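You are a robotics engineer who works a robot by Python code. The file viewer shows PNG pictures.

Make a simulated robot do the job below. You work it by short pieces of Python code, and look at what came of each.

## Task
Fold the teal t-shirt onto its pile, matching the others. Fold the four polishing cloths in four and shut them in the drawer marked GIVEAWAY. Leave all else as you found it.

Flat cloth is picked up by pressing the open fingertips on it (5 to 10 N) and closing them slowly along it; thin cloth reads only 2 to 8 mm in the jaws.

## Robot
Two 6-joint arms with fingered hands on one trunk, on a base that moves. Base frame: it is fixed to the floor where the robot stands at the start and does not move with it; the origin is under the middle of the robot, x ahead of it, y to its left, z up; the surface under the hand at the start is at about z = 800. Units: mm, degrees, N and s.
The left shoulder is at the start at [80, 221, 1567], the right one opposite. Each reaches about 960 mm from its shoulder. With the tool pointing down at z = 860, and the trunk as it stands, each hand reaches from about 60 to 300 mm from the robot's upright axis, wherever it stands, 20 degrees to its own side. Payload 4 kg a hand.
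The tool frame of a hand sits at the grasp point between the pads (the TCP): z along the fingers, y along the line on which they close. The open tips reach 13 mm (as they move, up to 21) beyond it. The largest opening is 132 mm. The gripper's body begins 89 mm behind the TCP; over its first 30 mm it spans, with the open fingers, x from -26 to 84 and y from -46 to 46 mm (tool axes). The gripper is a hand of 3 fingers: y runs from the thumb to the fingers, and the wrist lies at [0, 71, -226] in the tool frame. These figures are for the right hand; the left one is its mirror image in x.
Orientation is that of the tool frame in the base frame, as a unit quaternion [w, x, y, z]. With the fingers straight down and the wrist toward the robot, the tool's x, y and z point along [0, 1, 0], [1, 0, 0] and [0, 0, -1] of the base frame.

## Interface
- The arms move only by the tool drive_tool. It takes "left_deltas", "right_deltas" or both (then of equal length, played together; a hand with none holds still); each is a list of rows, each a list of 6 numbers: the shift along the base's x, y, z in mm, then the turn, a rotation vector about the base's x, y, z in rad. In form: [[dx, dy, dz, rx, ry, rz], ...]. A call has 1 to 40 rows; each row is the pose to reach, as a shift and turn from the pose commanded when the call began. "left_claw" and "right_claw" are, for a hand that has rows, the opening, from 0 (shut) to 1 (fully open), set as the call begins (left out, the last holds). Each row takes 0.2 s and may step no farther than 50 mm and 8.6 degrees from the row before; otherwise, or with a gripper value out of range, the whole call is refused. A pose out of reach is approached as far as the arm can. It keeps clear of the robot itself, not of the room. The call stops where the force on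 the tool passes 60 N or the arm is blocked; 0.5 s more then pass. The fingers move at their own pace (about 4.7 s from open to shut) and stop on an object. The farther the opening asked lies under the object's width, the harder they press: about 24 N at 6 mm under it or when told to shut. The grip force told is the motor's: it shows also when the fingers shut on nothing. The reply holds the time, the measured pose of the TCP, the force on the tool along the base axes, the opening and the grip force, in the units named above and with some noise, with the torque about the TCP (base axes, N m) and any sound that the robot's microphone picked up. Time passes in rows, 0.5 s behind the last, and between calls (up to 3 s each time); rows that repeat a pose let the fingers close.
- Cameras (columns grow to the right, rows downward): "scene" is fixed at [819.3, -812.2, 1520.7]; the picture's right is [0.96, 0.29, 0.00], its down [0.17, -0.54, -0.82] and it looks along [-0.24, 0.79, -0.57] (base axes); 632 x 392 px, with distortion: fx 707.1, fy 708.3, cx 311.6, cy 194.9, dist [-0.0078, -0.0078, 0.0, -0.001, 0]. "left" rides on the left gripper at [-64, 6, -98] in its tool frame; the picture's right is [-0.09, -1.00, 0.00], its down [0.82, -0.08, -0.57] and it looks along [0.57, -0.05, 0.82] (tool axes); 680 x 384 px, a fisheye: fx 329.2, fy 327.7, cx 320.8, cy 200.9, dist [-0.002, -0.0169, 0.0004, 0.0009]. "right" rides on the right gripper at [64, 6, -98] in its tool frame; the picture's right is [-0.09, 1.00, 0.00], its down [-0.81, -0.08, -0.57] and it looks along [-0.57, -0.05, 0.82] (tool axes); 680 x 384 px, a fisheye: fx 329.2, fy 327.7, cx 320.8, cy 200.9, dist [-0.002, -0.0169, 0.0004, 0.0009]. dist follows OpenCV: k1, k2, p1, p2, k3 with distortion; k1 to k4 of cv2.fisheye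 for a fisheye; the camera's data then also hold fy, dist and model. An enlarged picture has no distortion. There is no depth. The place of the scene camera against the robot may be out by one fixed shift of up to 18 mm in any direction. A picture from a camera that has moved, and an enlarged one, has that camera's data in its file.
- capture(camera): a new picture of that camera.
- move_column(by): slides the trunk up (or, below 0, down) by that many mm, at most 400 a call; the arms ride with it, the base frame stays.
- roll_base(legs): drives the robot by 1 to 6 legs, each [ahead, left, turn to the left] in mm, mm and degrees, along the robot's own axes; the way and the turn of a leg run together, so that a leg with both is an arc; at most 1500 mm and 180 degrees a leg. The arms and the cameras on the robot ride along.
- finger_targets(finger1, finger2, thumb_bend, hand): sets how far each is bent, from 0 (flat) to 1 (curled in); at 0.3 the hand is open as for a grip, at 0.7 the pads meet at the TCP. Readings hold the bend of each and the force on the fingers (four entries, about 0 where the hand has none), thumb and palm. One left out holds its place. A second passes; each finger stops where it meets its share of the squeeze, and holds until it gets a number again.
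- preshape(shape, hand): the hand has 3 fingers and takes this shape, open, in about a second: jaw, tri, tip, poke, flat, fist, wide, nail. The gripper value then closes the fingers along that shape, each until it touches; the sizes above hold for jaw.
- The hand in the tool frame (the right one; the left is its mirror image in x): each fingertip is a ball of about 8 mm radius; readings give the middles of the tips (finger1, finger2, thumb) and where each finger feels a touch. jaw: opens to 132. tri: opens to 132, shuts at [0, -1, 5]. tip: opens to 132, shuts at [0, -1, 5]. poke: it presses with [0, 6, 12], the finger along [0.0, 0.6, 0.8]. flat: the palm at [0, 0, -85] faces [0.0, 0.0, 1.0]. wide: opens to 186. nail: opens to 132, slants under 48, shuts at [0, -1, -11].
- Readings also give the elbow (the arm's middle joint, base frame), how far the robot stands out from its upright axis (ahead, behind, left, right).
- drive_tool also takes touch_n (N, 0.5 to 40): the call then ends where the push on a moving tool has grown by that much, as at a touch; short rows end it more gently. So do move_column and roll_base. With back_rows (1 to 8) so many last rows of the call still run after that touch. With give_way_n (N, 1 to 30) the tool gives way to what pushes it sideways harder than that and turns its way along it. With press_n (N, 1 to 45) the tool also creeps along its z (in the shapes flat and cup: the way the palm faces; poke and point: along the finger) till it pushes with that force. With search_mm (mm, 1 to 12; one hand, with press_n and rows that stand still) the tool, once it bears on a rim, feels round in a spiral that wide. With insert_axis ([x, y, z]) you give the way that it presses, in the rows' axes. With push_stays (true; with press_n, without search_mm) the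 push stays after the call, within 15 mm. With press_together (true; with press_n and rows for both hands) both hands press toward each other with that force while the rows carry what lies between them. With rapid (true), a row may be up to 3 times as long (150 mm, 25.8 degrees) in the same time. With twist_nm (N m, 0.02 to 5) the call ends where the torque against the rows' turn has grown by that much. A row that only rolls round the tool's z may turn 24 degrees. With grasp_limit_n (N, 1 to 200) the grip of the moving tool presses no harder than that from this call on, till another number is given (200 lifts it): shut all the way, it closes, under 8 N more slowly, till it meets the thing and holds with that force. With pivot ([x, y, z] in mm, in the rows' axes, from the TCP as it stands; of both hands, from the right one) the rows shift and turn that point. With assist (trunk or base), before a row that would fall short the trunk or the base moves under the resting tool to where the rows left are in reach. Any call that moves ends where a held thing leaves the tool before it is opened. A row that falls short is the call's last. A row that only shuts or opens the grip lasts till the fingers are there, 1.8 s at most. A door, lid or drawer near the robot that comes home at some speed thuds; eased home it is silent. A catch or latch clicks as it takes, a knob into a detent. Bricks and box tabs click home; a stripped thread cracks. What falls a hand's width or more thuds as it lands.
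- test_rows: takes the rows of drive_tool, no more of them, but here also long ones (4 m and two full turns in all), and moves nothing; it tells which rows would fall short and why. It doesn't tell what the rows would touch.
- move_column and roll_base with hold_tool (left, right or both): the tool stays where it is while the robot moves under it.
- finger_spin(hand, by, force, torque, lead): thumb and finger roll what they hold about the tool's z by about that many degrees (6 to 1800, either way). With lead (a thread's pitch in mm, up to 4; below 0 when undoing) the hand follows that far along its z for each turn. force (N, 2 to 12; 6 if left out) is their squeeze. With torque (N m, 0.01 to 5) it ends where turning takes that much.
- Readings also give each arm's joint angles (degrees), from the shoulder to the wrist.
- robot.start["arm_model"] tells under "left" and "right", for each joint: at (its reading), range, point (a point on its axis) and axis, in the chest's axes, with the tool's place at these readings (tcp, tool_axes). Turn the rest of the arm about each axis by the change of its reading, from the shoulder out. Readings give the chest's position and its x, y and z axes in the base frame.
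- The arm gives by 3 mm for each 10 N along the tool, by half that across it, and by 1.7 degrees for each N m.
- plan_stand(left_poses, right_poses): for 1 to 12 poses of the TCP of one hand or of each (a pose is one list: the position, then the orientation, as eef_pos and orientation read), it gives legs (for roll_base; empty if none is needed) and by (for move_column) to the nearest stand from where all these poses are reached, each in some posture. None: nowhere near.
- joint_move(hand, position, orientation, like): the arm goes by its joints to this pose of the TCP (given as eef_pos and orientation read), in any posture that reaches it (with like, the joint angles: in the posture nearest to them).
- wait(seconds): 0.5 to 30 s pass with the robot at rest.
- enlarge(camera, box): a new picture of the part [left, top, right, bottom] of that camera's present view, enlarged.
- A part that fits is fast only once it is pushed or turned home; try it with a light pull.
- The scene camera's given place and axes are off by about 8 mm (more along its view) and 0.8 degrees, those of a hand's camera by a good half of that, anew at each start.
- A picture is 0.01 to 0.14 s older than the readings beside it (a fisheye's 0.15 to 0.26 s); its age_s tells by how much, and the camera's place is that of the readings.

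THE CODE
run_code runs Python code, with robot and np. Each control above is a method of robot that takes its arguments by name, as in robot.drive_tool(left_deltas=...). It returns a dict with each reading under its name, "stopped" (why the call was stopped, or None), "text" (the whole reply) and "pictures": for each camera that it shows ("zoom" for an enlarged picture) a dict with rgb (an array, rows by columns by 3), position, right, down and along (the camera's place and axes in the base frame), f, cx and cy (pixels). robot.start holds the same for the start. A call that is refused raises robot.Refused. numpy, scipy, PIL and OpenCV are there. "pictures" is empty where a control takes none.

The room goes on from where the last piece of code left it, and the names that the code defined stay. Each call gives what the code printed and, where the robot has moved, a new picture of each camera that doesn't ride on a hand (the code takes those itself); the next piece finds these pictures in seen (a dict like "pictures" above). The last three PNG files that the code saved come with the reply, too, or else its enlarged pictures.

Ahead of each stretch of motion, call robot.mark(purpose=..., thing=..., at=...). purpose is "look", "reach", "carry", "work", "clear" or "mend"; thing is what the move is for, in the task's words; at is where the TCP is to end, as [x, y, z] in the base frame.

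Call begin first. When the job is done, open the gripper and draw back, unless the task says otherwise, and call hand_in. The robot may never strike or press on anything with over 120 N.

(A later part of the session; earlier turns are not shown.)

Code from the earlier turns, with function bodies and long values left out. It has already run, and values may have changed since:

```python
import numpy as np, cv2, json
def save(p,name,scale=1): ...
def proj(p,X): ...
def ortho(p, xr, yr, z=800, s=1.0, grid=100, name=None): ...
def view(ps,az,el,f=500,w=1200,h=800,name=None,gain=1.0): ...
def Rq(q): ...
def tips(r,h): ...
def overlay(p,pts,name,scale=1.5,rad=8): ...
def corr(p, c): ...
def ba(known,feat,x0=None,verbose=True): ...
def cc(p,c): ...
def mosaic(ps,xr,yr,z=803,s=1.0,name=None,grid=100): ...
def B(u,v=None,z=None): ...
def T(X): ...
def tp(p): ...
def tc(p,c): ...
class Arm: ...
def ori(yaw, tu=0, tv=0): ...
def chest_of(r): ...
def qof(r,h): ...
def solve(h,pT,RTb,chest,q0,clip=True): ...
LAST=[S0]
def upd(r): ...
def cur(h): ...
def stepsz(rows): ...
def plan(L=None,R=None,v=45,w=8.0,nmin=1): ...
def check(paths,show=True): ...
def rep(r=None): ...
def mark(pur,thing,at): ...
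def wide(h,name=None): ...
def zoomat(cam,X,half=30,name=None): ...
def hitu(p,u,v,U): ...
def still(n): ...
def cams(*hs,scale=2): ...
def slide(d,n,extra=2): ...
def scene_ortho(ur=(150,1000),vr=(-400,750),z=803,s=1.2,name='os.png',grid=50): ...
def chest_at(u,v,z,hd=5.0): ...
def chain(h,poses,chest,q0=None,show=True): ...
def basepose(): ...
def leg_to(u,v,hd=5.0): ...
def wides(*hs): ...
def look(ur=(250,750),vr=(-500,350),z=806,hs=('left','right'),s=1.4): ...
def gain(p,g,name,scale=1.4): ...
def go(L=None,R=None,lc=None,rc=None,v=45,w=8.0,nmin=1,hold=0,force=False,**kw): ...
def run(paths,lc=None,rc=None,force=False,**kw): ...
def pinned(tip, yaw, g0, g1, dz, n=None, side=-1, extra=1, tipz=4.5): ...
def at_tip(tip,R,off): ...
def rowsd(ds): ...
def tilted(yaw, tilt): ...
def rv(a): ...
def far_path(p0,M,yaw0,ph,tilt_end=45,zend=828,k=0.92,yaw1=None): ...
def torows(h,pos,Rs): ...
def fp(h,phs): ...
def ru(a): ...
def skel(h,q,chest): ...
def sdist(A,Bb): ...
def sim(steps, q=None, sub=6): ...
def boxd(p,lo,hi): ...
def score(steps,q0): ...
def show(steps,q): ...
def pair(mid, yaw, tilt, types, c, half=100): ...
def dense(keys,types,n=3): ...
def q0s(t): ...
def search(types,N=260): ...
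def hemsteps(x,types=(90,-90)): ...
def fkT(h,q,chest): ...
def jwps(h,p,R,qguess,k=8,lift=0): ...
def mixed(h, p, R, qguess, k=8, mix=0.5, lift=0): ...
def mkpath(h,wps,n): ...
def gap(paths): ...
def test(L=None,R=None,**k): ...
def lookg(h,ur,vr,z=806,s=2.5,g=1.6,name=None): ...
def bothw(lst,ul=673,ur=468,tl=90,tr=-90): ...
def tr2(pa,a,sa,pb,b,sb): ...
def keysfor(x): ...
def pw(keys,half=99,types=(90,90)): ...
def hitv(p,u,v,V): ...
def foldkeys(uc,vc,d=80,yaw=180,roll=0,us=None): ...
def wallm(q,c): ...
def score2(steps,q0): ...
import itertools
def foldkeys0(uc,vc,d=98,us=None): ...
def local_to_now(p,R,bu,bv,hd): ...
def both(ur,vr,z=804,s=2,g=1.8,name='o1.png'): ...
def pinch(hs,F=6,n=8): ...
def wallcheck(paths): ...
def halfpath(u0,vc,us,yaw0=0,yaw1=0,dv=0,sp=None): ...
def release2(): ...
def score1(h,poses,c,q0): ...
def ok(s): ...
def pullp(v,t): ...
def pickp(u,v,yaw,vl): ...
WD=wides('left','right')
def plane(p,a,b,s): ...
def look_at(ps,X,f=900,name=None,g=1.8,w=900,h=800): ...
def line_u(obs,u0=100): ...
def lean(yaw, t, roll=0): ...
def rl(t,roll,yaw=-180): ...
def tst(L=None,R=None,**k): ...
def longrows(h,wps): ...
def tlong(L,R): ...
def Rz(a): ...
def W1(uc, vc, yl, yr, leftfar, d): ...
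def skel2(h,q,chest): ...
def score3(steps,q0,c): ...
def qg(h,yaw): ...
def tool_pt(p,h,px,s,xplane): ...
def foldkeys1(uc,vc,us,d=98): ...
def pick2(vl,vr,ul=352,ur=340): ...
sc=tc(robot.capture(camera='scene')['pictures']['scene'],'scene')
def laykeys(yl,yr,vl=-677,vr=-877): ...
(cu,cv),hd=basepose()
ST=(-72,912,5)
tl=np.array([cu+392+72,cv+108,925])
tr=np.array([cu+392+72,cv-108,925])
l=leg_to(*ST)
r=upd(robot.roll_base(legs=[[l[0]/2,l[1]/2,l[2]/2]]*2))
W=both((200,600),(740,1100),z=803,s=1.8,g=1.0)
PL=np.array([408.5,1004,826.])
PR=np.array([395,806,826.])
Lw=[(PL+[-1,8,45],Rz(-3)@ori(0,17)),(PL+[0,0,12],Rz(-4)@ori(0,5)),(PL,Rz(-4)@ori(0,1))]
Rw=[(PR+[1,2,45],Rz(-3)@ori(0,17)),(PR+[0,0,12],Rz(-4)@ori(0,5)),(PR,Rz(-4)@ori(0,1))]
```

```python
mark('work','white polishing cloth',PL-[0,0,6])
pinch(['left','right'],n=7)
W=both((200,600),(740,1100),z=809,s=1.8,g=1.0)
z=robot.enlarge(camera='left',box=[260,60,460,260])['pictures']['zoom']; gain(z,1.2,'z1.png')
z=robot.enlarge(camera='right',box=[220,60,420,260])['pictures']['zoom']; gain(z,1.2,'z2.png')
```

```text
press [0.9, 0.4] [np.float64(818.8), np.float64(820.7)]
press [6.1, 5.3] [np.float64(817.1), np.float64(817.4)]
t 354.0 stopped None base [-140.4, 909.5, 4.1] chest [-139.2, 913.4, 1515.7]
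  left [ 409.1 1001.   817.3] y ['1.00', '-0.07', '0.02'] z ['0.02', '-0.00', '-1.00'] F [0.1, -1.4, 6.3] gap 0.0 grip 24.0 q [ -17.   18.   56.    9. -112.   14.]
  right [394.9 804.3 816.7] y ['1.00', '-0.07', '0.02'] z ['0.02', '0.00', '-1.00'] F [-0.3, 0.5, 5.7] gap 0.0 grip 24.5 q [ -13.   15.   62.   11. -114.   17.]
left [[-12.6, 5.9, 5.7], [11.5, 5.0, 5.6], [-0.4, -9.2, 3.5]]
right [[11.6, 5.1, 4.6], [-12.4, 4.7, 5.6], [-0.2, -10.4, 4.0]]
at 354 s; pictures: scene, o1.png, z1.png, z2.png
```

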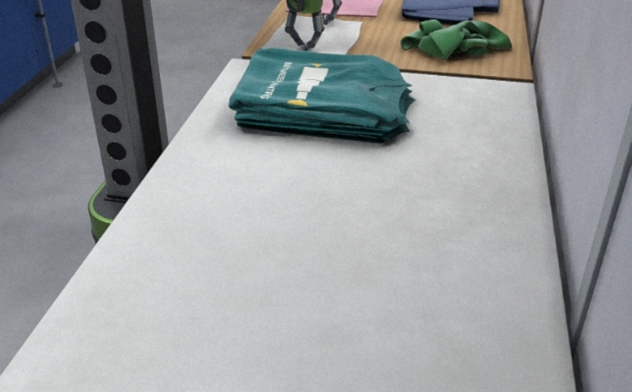

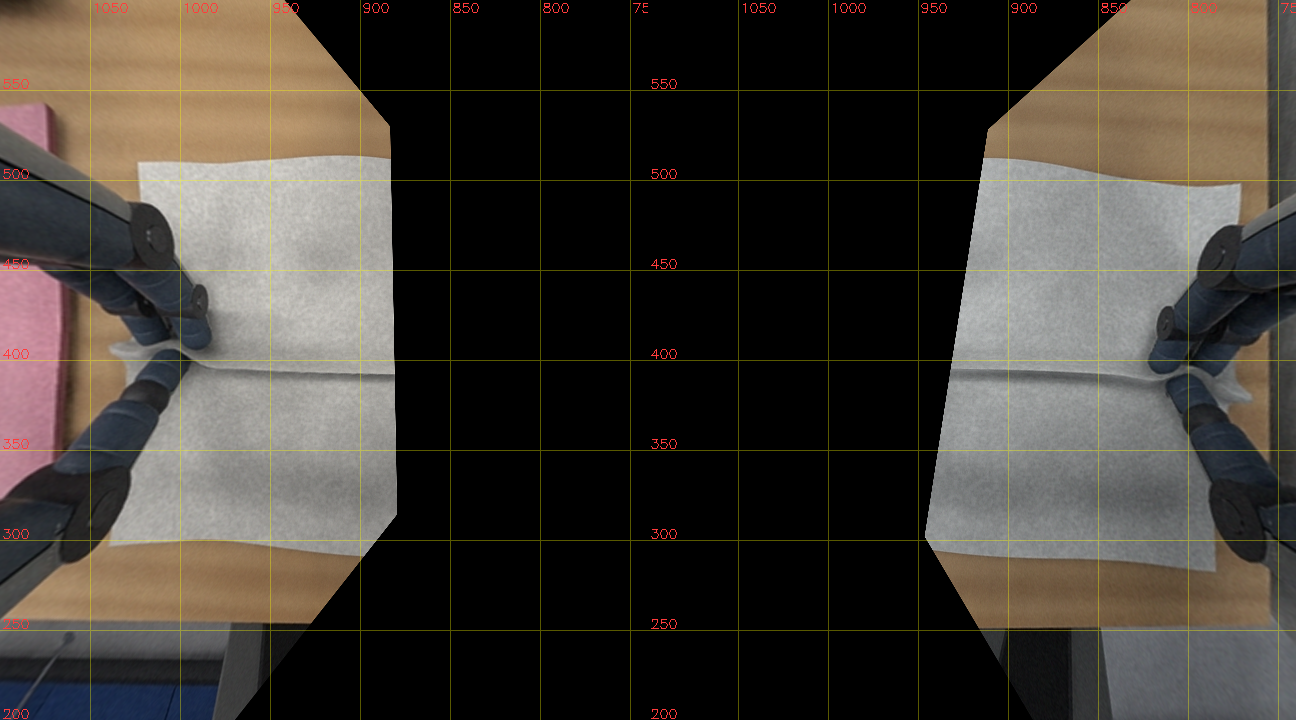

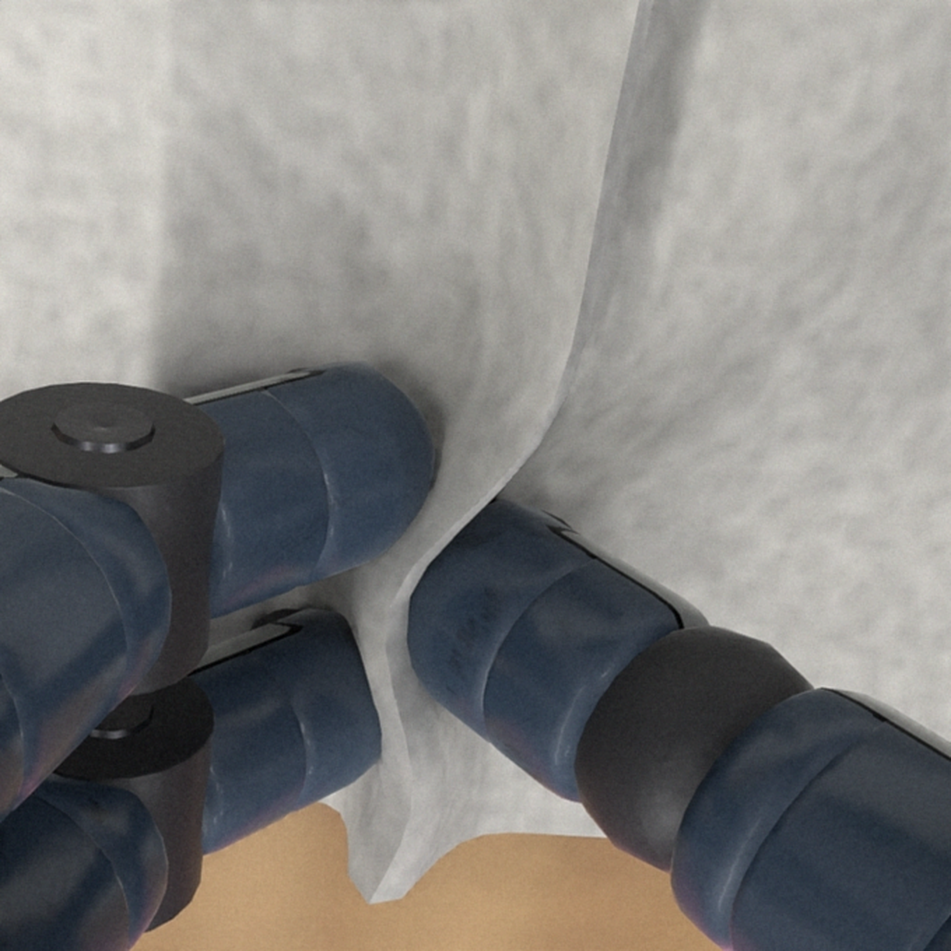

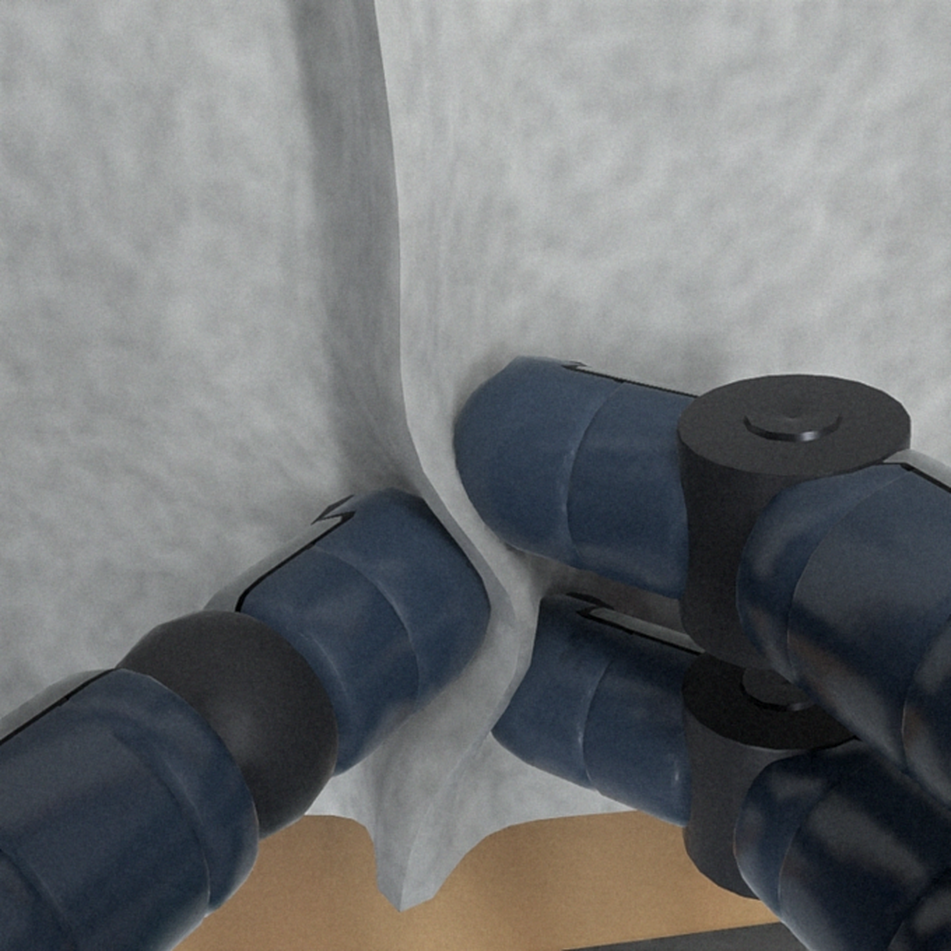

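```python
def halfpath(vc,us,yaw0=0,yaw1=0,dz=2):
    pl,_=cur('left'); pr,_=cur('right'); mid=(pl+pr)/2; sp=np.linalg.norm(pl-pr)-1.5
    K=[(mid[0]+4,850,13,0.1),(mid[0]+16,905,26,0.45),(us+130,944,34,0.9),(us+116,926,34,1),(us+88,905,35,1),(us+52,877,38,1),(us+21,849,42,1),(us,828,45,1)]
    L=[];R=[]
    for u,z,t,f in K:
        y=yaw0+(yaw1-yaw0)*f; Z=Rz(y); m=np.array([u,mid[1]+(vc-mid[1])*f,z+dz])
        L.append((m+Z@[0,sp/2,0],Z@ori(0,t))); R.append((m-Z@[0,sp/2,0],Z@ori(0,t)))
    return L,R
Lw,Rw=halfpath(915,318,-4,0); test(Lw,Rw,v=19)
mark('work','white polishing cloth',Lw[-1][0])
go(Lw,Rw,v=19)
mark('clear','white polishing cloth',cur('left')[0]+[-30,0,32])
release2()
W=both((200,520),(750,1090),z=807,s=2,g=1.0); gain(W['left'],1.1,'wl.png')
```

```text
left n 27 max err 0 min margin 3 q min [ -33.  -21.   57.   -3. -112.   14.] max [-17.  18. 102.   9. -73.  35.] end [-33. -21.  98.  -3. -73.  35.]
right n 27 max err 0 min margin 2 q min [ -32.  -21.   62.   -3. -113.   17.] max [-13.  15. 102.  11. -73.  32.] end [-32. -21.  98.  -3. -73.  32.]
gap 17
every row is in reach
t 360.0 stopped None base [-140.4, 909.5, 4.1] chest [-140.6, 913.6, 1515.6]
  left [ 316.6 1013.   828.3] y ['0.71', '-0.00', '0.70'] z ['0.70', '-0.00', '-0.71'] F [0.6, -2.2, 2.5] gap 0.0 grip 24.7 q [-34. -21.  98.  -3. -74.  35.]
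  right [318.  816.7 827.9] y ['0.71', '-0.00', '0.71'] z ['0.71', '-0.00', '-0.71'] F [-0.9, 1.0, 0.2] gap 0.0 grip 23.7 q [-32. -21.  98.  -3. -72.  32.]
t 362.4 stopped None base [-140.4, 909.5, 4.1] chest [-140.6, 913.5, 1515.6]
  left [ 287.  1013.5  860. ] y ['0.88', '0.00', '0.47'] z ['0.47', '-0.00', '-0.88'] F [0.0, -0.2, 1.3] gap 30.0 grip 0.1 q [-29. -19. 106.   6. -97.  30.]
  right [288.  816.4 860.1] y ['0.88', '0.01', '0.47'] z ['0.47', '0.00', '-0.88'] F [-0.9, -0.6, 0.0] gap 29.2 grip 0.1 q [-28. -19. 106.   5. -98.  27.]
at 362 s; pictures: scene, o1.png, wl.png
```

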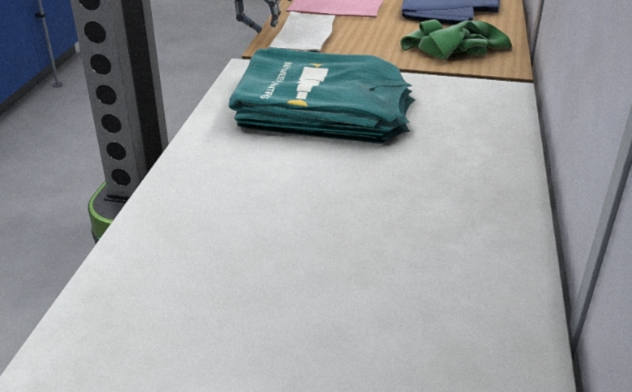

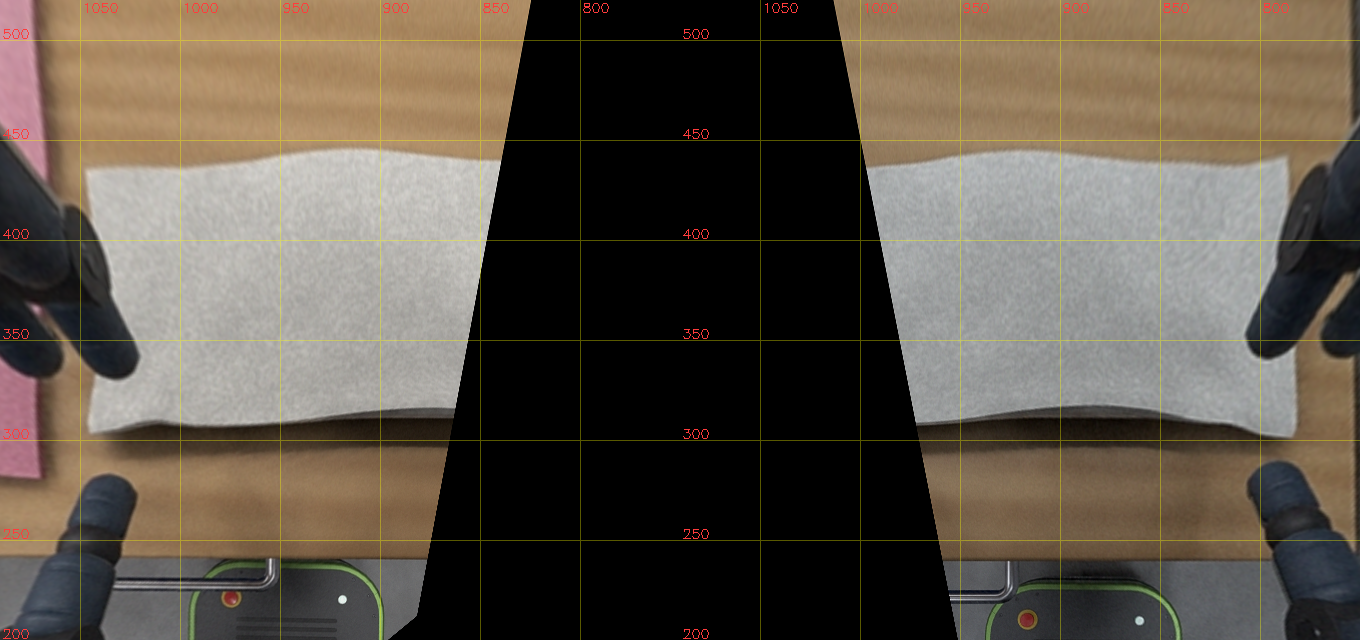

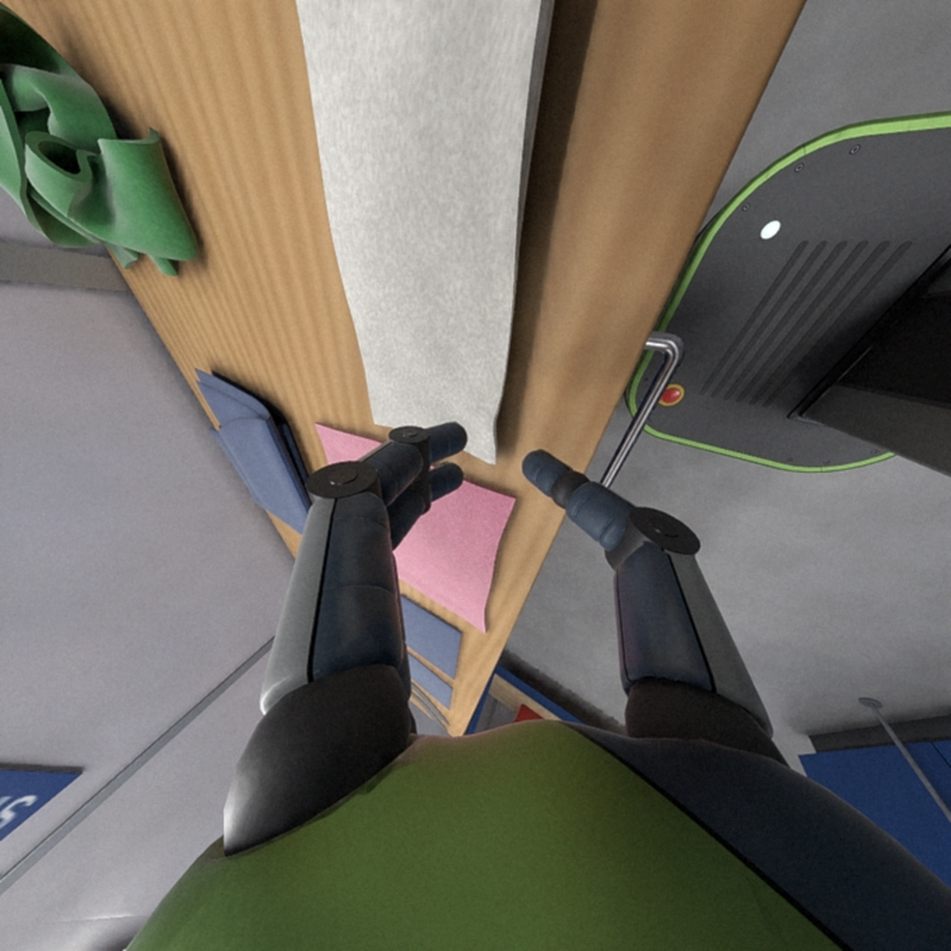

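```python
mark('reach','pink polishing cloth',[412,1310,820])
r=upd(robot.roll_base(legs=[leg_to(-58,1200,5)])); print(basepose(),r['stopped'])
Lw=[([340,1303,885],ori(0,26)),([400,1311,868],ori(0,17))]; Rw=[([340,1107,885],ori(0,26)),([400,1113,868],ori(0,17))]
test(Lw,Rw)
go(Lw,Rw,lc=0.26,rc=0.26)
W=both((220,600),(1040,1400),z=807,s=1.8,g=1.0)
```

```text
(array([ -60.5, 1210.3]), 4.7) None
left n 4 max err 0 min margin 3 q min [ -27.  -16.   86.    6. -112.   19.] max [ -18.    3.  105.    7. -101.   28.] end [ -18.    3.   86.    7. -112.   19.]
right n 4 max err 0 min margin 3 q min [ -25.  -16.   86.    5. -112.   19.] max [ -18.    4.  106.    7. -102.   25.] end [ -18.    4.   86.    7. -112.   19.]
gap 18
every row is in reach
t 367.1 stopped None base [-165.7, 1200.3, 4.7] chest [-161.6, 1202.2, 1515.6]
  left [ 400.7 1309.4  867.4] y ['0.96', '0.00', '0.29'] z ['0.29', '-0.00', '-0.96'] F [-0.3, -0.3, 0.9] gap 34.9 grip 0.1 q [ -18.    3.   87.    8. -112.   19.]
  right [ 401.2 1112.6  867.2] y ['0.96', '-0.00', '0.29'] z ['0.29', '0.00', '-0.96'] F [0.1, -0.3, 0.1] gap 32.9 grip 0.0 q [ -18.    3.   87.    7. -112.   19.]
at 367 s; pictures: scene, o1.png
```

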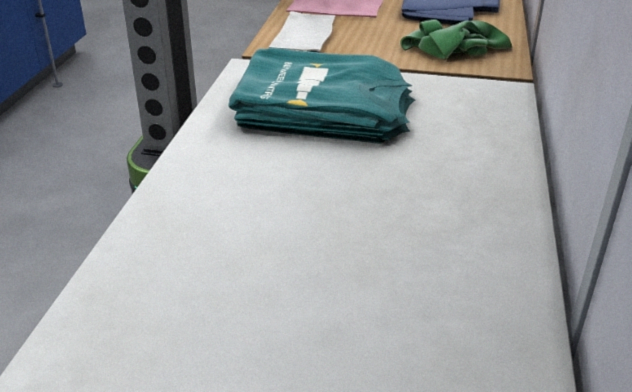

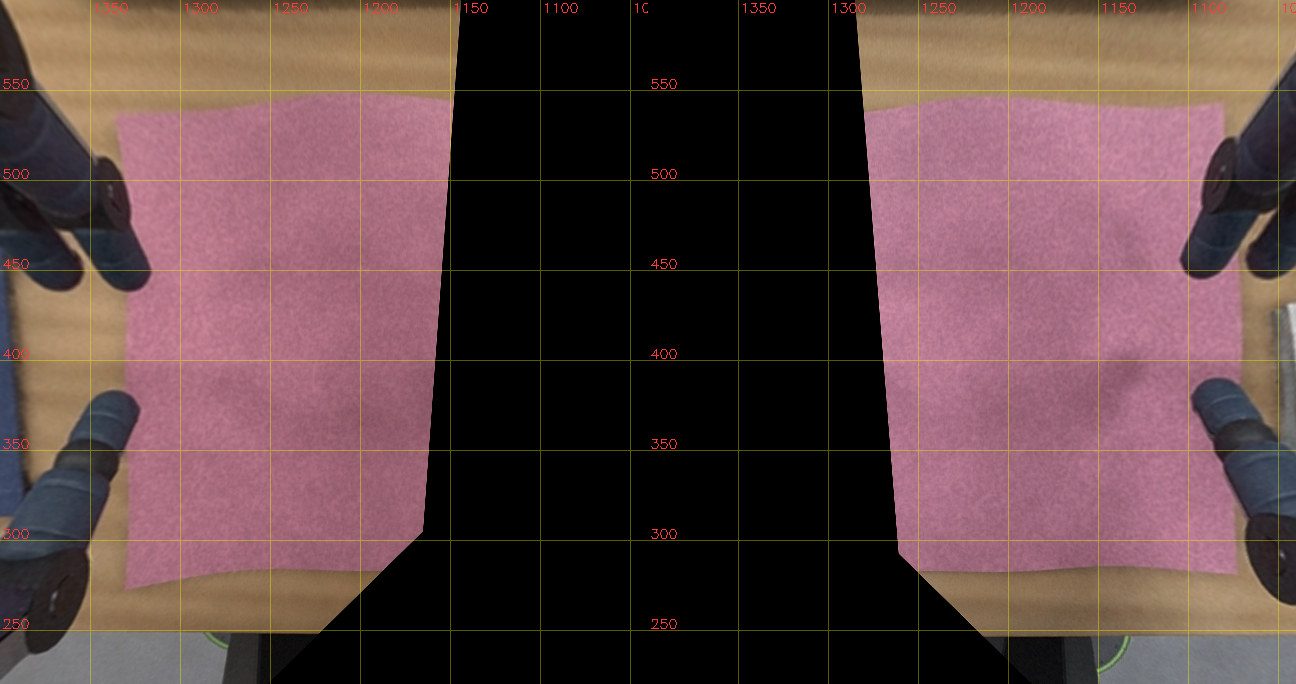

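```python
PL=np.array([409.5,1299,818.5]); PR=np.array([413.5,1102,818.5])
Lw=[(PL+[-2,3,20],Rz(1)@ori(0,6)),(PL,Rz(1)@ori(0,1))]; Rw=[(PR+[-3,3,20],Rz(1)@ori(0,6)),(PR,Rz(1)@ori(0,1))]
test(Lw,Rw,v=20)
go(Lw,Rw,v=20)
mark('work','pink polishing cloth',PL-[0,0,1])
pinch(['left','right'],n=7)
W=both((220,600),(1040,1400),z=807,s=1.8,g=1.0)
```

```text
left n 4 max err 0 min margin 1 q min [ -17.    6.   56.    8. -114.   18.] max [ -16.   19.   83.   12. -112.   19.] end [ -16.   19.   56.   12. -112.   18.]
right n 4 max err 0 min margin 1 q min [ -17.    6.   56.    8. -114.   13.] max [ -14.   19.   83.    9. -113.   18.] end [ -14.   19.   56.    9. -113.   13.]
gap 19
every row is in reach
t 369.1 stopped None base [-165.8, 1200.3, 4.7] chest [-160.7, 1202.2, 1515.6]
  left [ 408.6 1299.2  819.3] y ['1.00', '0.02', '0.02'] z ['0.02', '0.00', '-1.00'] F [0.3, -0.1, 0.2] gap 34.9 grip 0.2 q [ -16.   17.   58.   12. -113.   18.]
  right [ 412.6 1101.1  819.8] y ['1.00', '0.02', '0.02'] z ['0.02', '0.00', '-1.00'] F [0.0, -0.5, 0.0] gap 32.9 grip 0.0 q [ -14.   17.   59.    9. -114.   14.]
press [8.3, 7.3] [np.float64(814.5), np.float64(814.7)]
t 375.7 stopped None base [-165.7, 1200.3, 4.7] chest [-160.5, 1202.3, 1515.6]
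  left [ 410.  1298.9  811.9] y ['1.00', '0.01', '0.02'] z ['0.02', '0.00', '-1.00'] F [1.8, 0.9, 4.0] gap 0.0 grip 24.2 q [ -16.   18.   56.   11. -111.   18.]
  right [ 413.8 1101.7  811.7] y ['1.00', '0.02', '0.02'] z ['0.02', '0.00', '-1.00'] F [1.0, -0.1, 3.3] gap 0.0 grip 21.9 q [ -14.   18.   56.    9. -112.   13.]
left [[-12.1, 0.5, 2.6], [11.8, -0.5, 2.8], [-0.6, -0.9, -0.4]]
right [[12.7, 0.5, 3.9], [-12.1, 0.6, 2.7], [1.0, -1.1, 0.3]]
at 376 s; pictures: scene, o1.png
```

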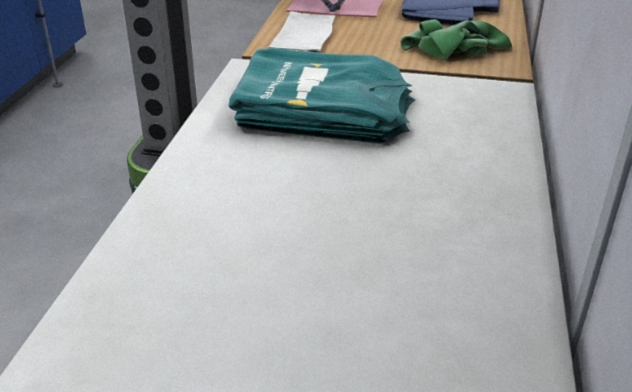

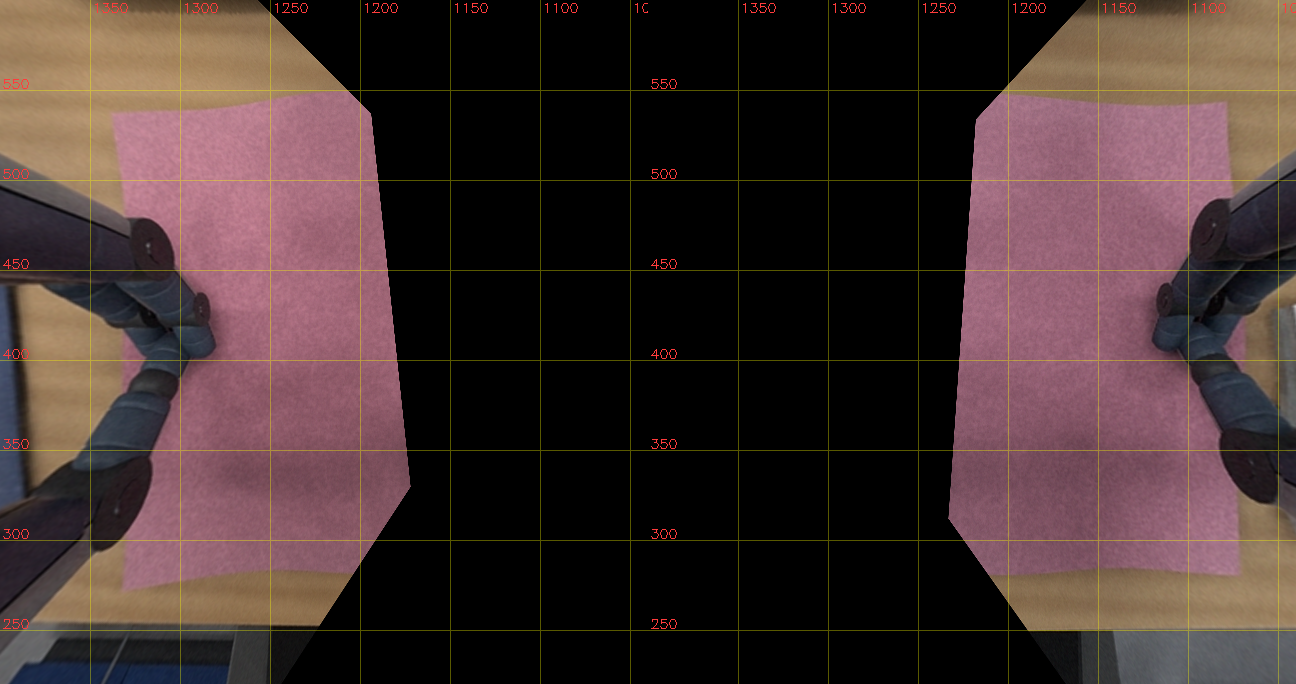

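```python
z=robot.enlarge(camera='left',box=[260,60,460,260])['pictures']['zoom']; gain(z,1.8,'z1.png')
z=robot.enlarge(camera='right',box=[220,60,420,260])['pictures']['zoom']; gain(z,1.8,'z2.png')
zoomat('scene',[410,1080,805],26,'z3.png'); r=LAST[0]; print(r['left_finger forces'],r['right_finger forces'],T(tips(r,'left')).round(1),T(tips(r,'right')).round(1))
```

```text
[0.0, 0.0, 0.1, 0.0, 0.0, 0.1] [0.1, 0.0, 0.0, 0.0, 0.0, 0.0] [[ 410.7 1286.8  809.3]
 [ 409.4 1310.7  809.1]
 [ 409.1 1298.3  812.3]] [[ 414.2 1114.4  807.9]
 [ 414.6 1089.6  809. ]
 [ 412.7 1102.7  811.4]]
at 376 s; pictures: z1.png, z2.png, z3.png
```

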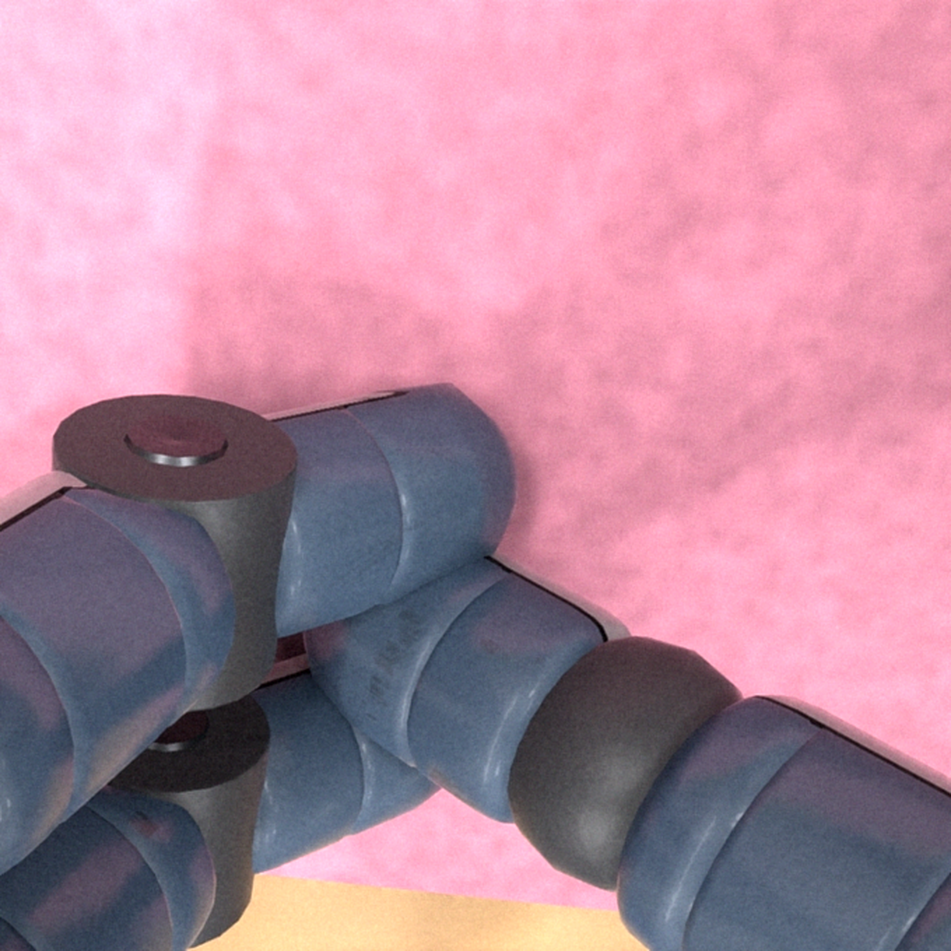

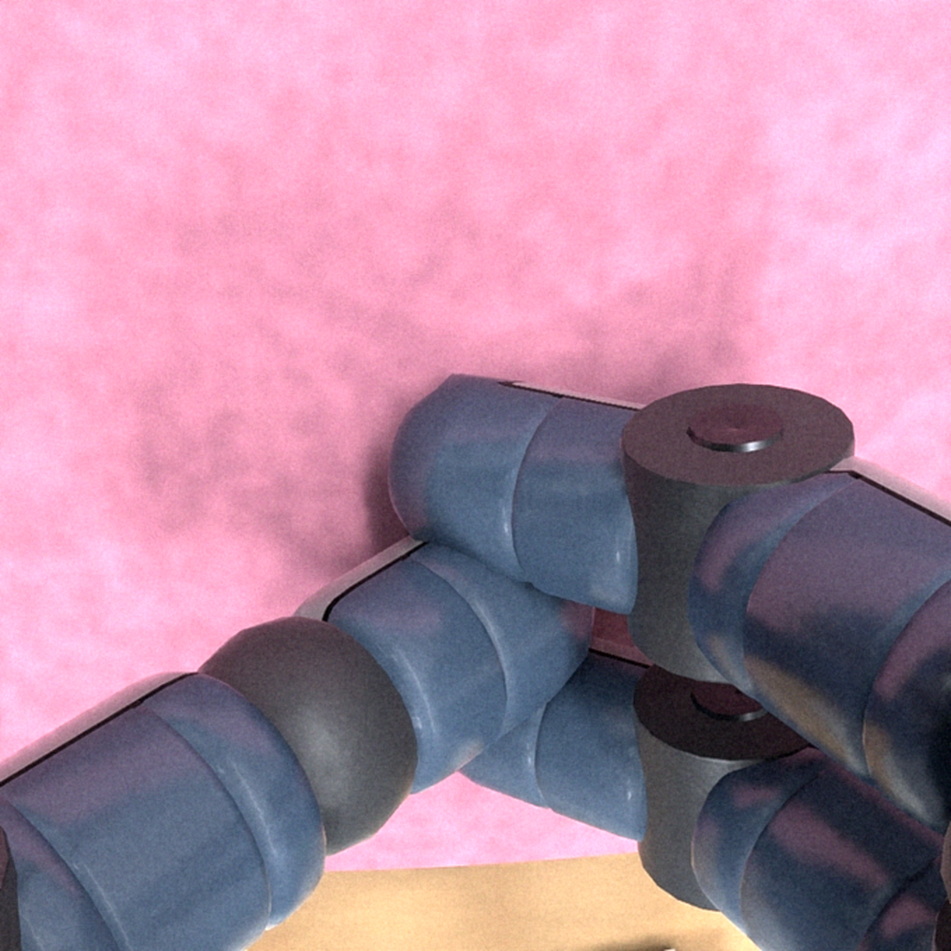

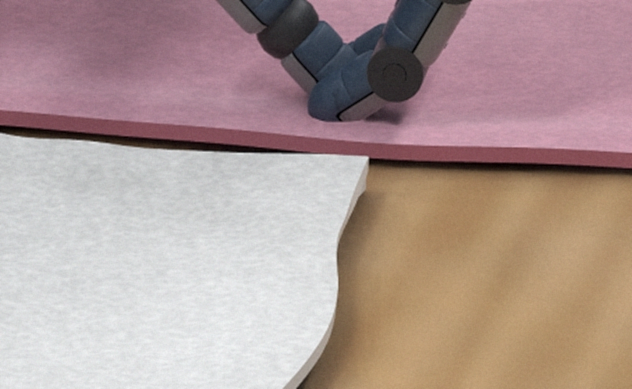

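```python
mark('mend','pink polishing cloth',[409.5,1299,815])
pl,_=cur('left'); pr,_=cur('right')
go([(pl+[-1,0,16],Rz(1)@ori(0,4))],[(pr+[-1,0,16],Rz(1)@ori(0,4))],v=16)
zoomat('scene',[410,1080,805],26,'z3.png')
Lw=[(PL+[0,0,10],Rz(1)@ori(0,3.5),1),(PL+[0,0,9.5],Rz(1)@ori(0,3),5),(PL+[0,0,-1],Rz(1)@ori(0,0.5),7.5)]
Rw=[(PR+[0,0,10],Rz(1)@ori(0,3.5),1),(PR+[0,0,9.5],Rz(1)@ori(0,3),5),(PR+[0,0,-1],Rz(1)@ori(0,0.5),7.5)]
go(Lw,Rw,lc=0.5,rc=0.5,nmin=9)
r=upd(robot.drive_tool(left_deltas=still(4),right_deltas=still(4),press_n=9)); rep(r); print(T(tips(r,'left')).round(1),T(tips(r,'right')).round(1),r['left_finger forces'],r['right_finger forces'])
zoomat('scene',[410,1080,805],26,'z1.png');
```

```text
t 376.7 stopped None base [-165.8, 1200.3, 4.7] chest [-161.1, 1202.1, 1515.6]
  left [ 408.  1298.9  826.5] y ['1.00', '0.02', '0.07'] z ['0.07', '0.00', '-1.00'] F [0.0, 0.2, -0.1] gap 0.0 grip 3.3 q [ -17.   15.   64.   11. -113.   19.]
  right [ 412.1 1101.7  826.3] y ['1.00', '0.02', '0.07'] z ['0.07', '-0.00', '-1.00'] F [-0.2, -0.3, 0.0] gap 0.0 grip 3.0 q [ -14.   14.   64.    8. -114.   14.]
t 379.3 stopped None base [-165.8, 1200.3, 4.7] chest [-160.3, 1202.1, 1515.6]
  left [ 409.8 1299.3  817.4] y ['1.00', '0.02', '0.01'] z ['0.01', '-0.00', '-1.00'] F [0.0, 0.0, 0.1] gap 65.5 grip 0.0 q [ -16.   18.   57.   12. -112.   18.]
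  right [ 413.4 1101.6  817.3] y ['1.00', '0.02', '0.01'] z ['0.01', '-0.00', '-1.00'] F [0.0, -0.2, 0.4] gap 66.1 grip 0.1 q [ -14.   18.   57.    9. -113.   14.]
t 380.4 stopped None base [-165.8, 1200.3, 4.7] chest [-162.3, 1202.0, 1515.9]
  left [ 409.7 1299.1  814.2] y ['1.00', '0.02', '0.01'] z ['0.01', '-0.00', '-1.00'] F [-0.1, 0.7, 10.5] gap 65.8 grip 0.0 q [ -16.   19.   55.   12. -112.   18.]
  right [ 413.1 1102.2  814.3] y ['1.00', '0.02', '0.01'] z ['0.01', '-0.00', '-1.00'] F [0.3, 0.0, 9.5] gap 65.8 grip 0.0 q [ -14.   19.   55.    9. -112.   14.]
[[ 450.5 1287.5  809.2]
 [ 450.2 1311.8  809.7]
 [ 367.9 1298.3  809.8]] [[ 454.  1114.6  809.3]
 [ 454.1 1091.3  808.8]
 [ 371.  1101.4  810.2]] [1.1, 0.0, 0.0, 0.0, 9.0, 0.0] [1.6, 0.7, 0.0, 0.0, 6.5, 0.0]
at 380 s; pictures: scene, z3.png, z1.png
```

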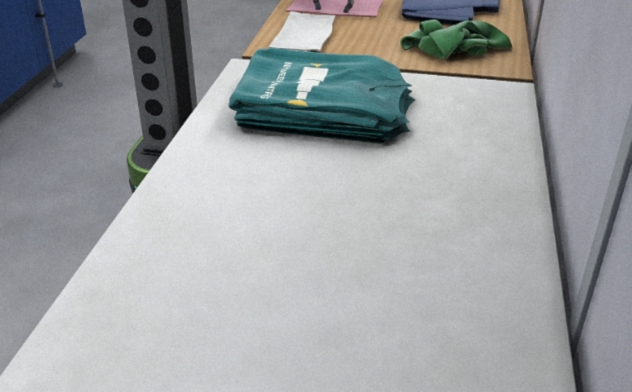

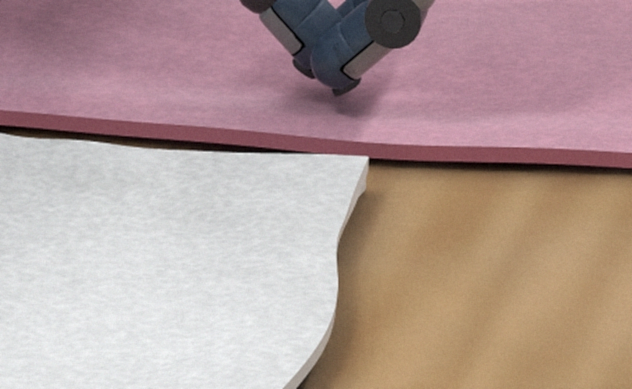

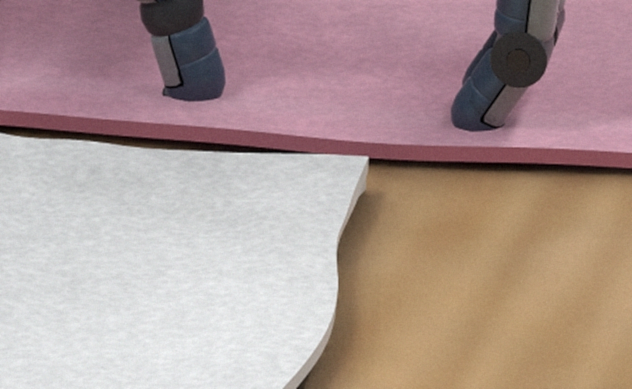

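```python
r=upd(robot.drive_tool(left_deltas=still(6),right_deltas=still(6),press_n=9,left_claw=0.25,right_claw=0.25)); rep(r); print(r['left_finger forces'],r['right_finger forces'])
zoomat('scene',[410,1080,805],26,'z1.png')
W=both((220,600),(1040,1400),z=807,s=1.8,g=1.0)
```

```text
t 382.0 stopped stopped in row 1 (right hand): the held thing left the tool; the commanded pose is now the measured one base [-165.7, 1200.3, 4.7] chest [-160.1, 1202.4, 1515.6]
  left [ 409.9 1298.8  815. ] y ['1.00', '0.02', '-0.00'] z ['-0.00', '0.00', '-1.00'] F [-0.1, 0.2, 0.3] gap 22.1 grip 23.5 q [ -16.   19.   55.   12. -112.   18.]
  right [ 414.8 1102.   814. ] y ['1.00', '0.02', '0.01'] z ['0.01', '-0.00', '-1.00'] F [1.2, 0.2, 6.6] gap 33.0 grip 0.0 q [ -14.   18.   56.    9. -112.   14.]
[0.0, 0.1, 0.1, 0.0, 0.0, 0.0] [0.6, 0.7, 0.1, 0.0, 5.2, 0.0]
at 382 s; pictures: scene, z1.png, o1.png
```

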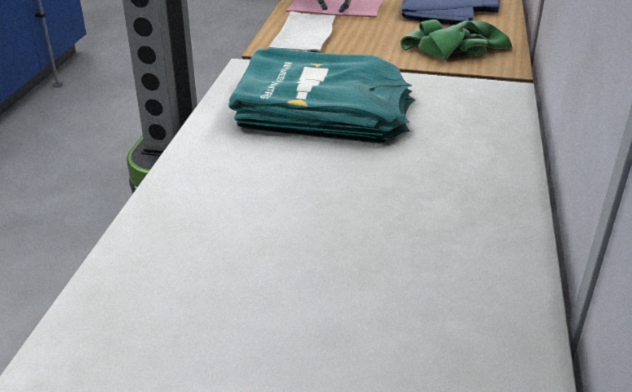

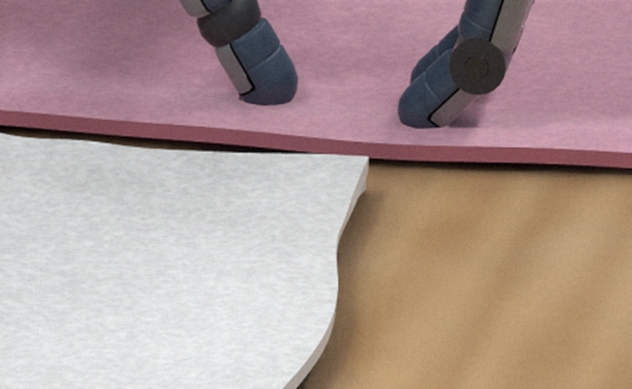

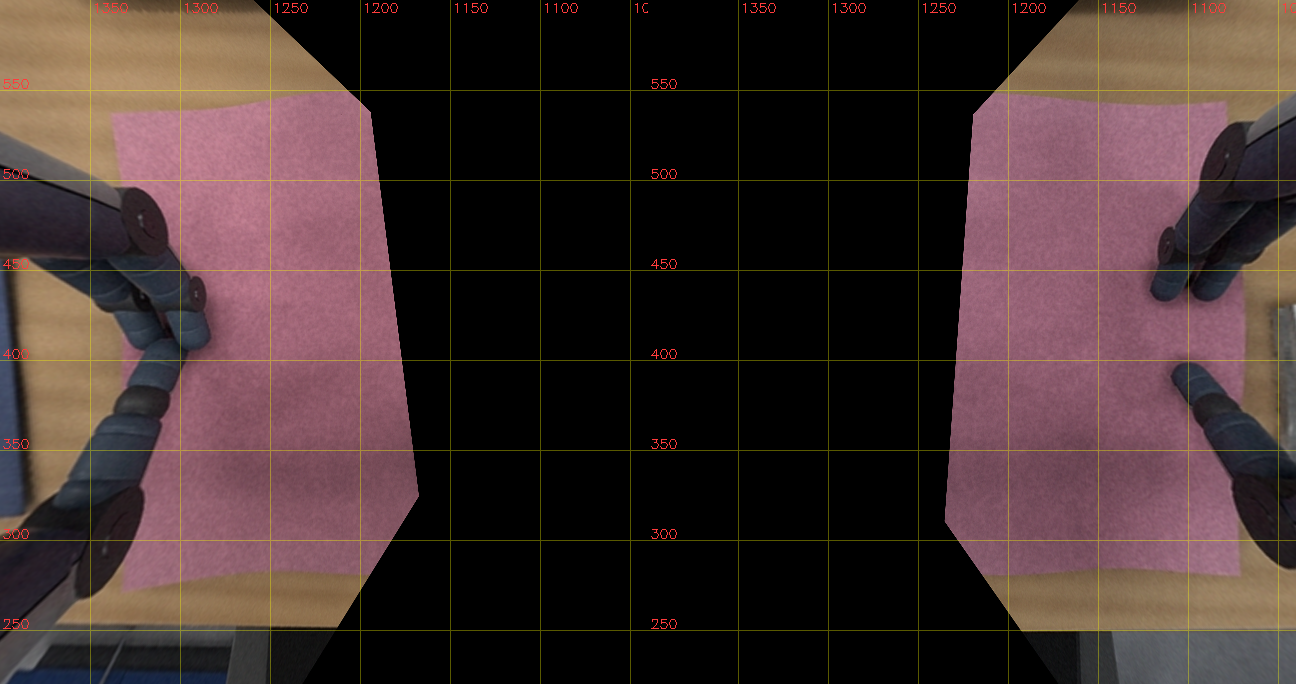

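```python
pl,_=cur('left'); pr,_=cur('right')
mark('clear','pink cloth',pl+[-40,0,70])
Lw=[(pl+[0,0,18],Rz(1)@ori(0,6)),(pl+[-50,-20,70],ori(0,24))]; Rw=[(pr+[0,0,18],Rz(1)@ori(0,6)),(pr+[-50,-20,70],ori(0,24))]
go(Lw,Rw,v=25)
zoomat('scene',[760,950,830],50,'z1.png')
W=wides('left','right'); gain(W['right'],1.2,'wr.png')
gain(WD['left'],1.0,'wl.png')
```

```text
t 384.2 stopped None base [-165.8, 1200.3, 4.7] chest [-161.8, 1201.9, 1515.6]
  left [ 359.7 1279.3  885.2] y ['0.91', '0.00', '0.41'] z ['0.41', '0.00', '-0.91'] F [0.1, 0.3, 1.2] gap 32.2 grip 0.0 q [ -26.   -6.   99.    7. -107.   28.]
  right [ 363.  1081.6  881.6] y ['0.91', '0.00', '0.40'] z ['0.40', '-0.00', '-0.91'] F [-0.1, -0.6, -0.2] gap 32.9 grip 0.1 q [ -16.   -8.  101.    5. -108.   17.]
at 384 s; pictures: scene, z1.png, wr.png, wl.png
```

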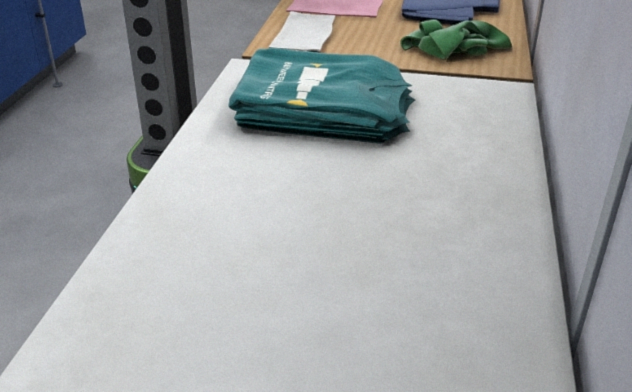

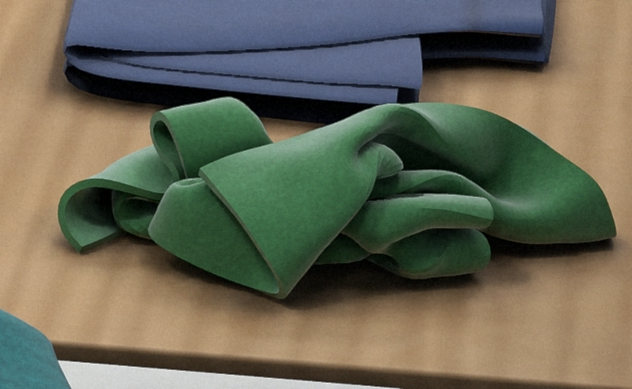

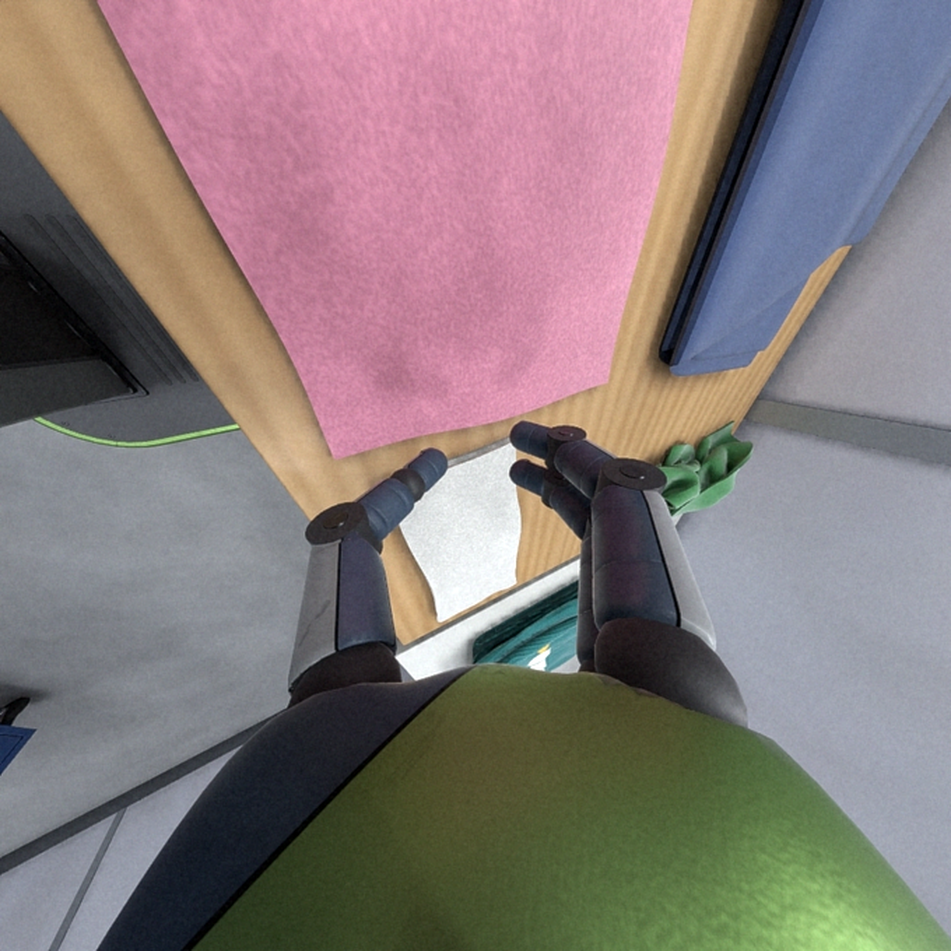

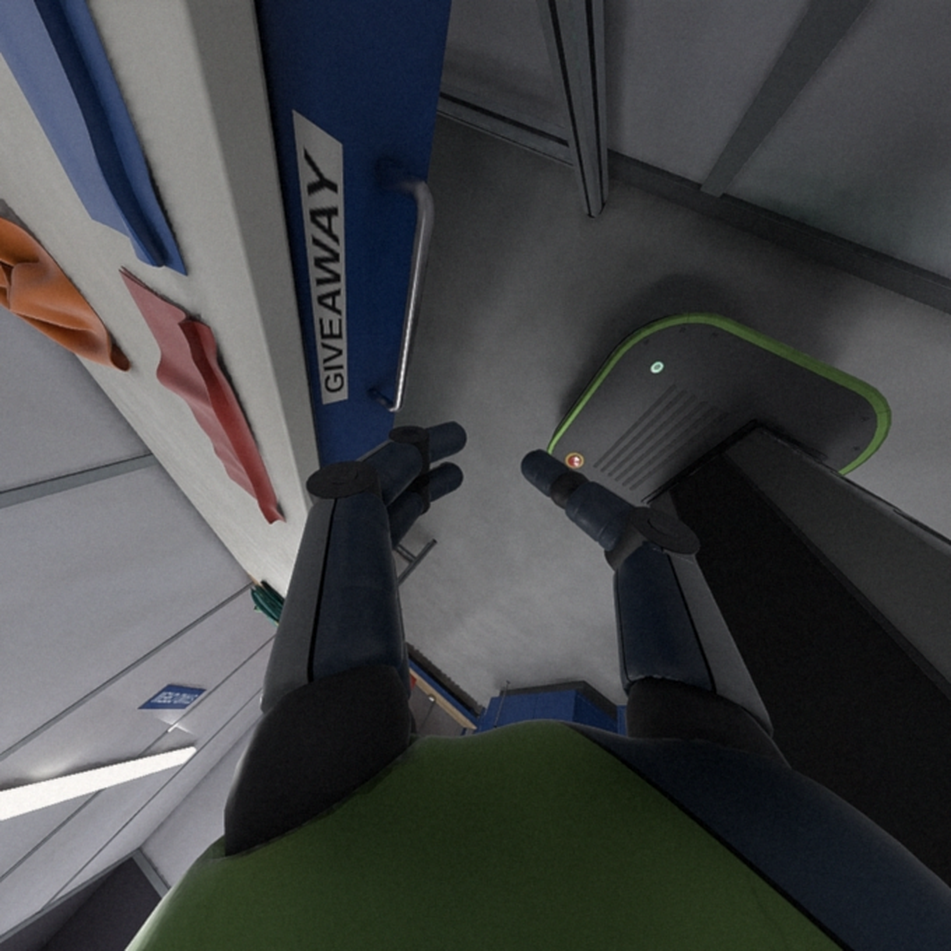

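```python
p=robot.capture(camera='scene')['pictures']['scene']; save(p,'s0.png',1.8)
z=zoomat('scene',[380,915,805],half=55,name='s1.png')
W=wides('left','right')
gain(W['right'],1.5,'s2.png')
print(cur('left'),cur('right'))
```

```text
(array([ 359.7, 1279.3,  885.2]), array([[-0. ,  0.9,  0.4],
       [ 1. ,  0. ,  0. ],
       [-0. ,  0.4, -0.9]])) (array([ 363. , 1081.6,  881.6]), array([[-0. ,  0.9,  0.4],
       [ 1. ,  0. , -0. ],
       [-0. ,  0.4, -0.9]]))
at 384 s; pictures: s0.png, s1.png, s2.png
```

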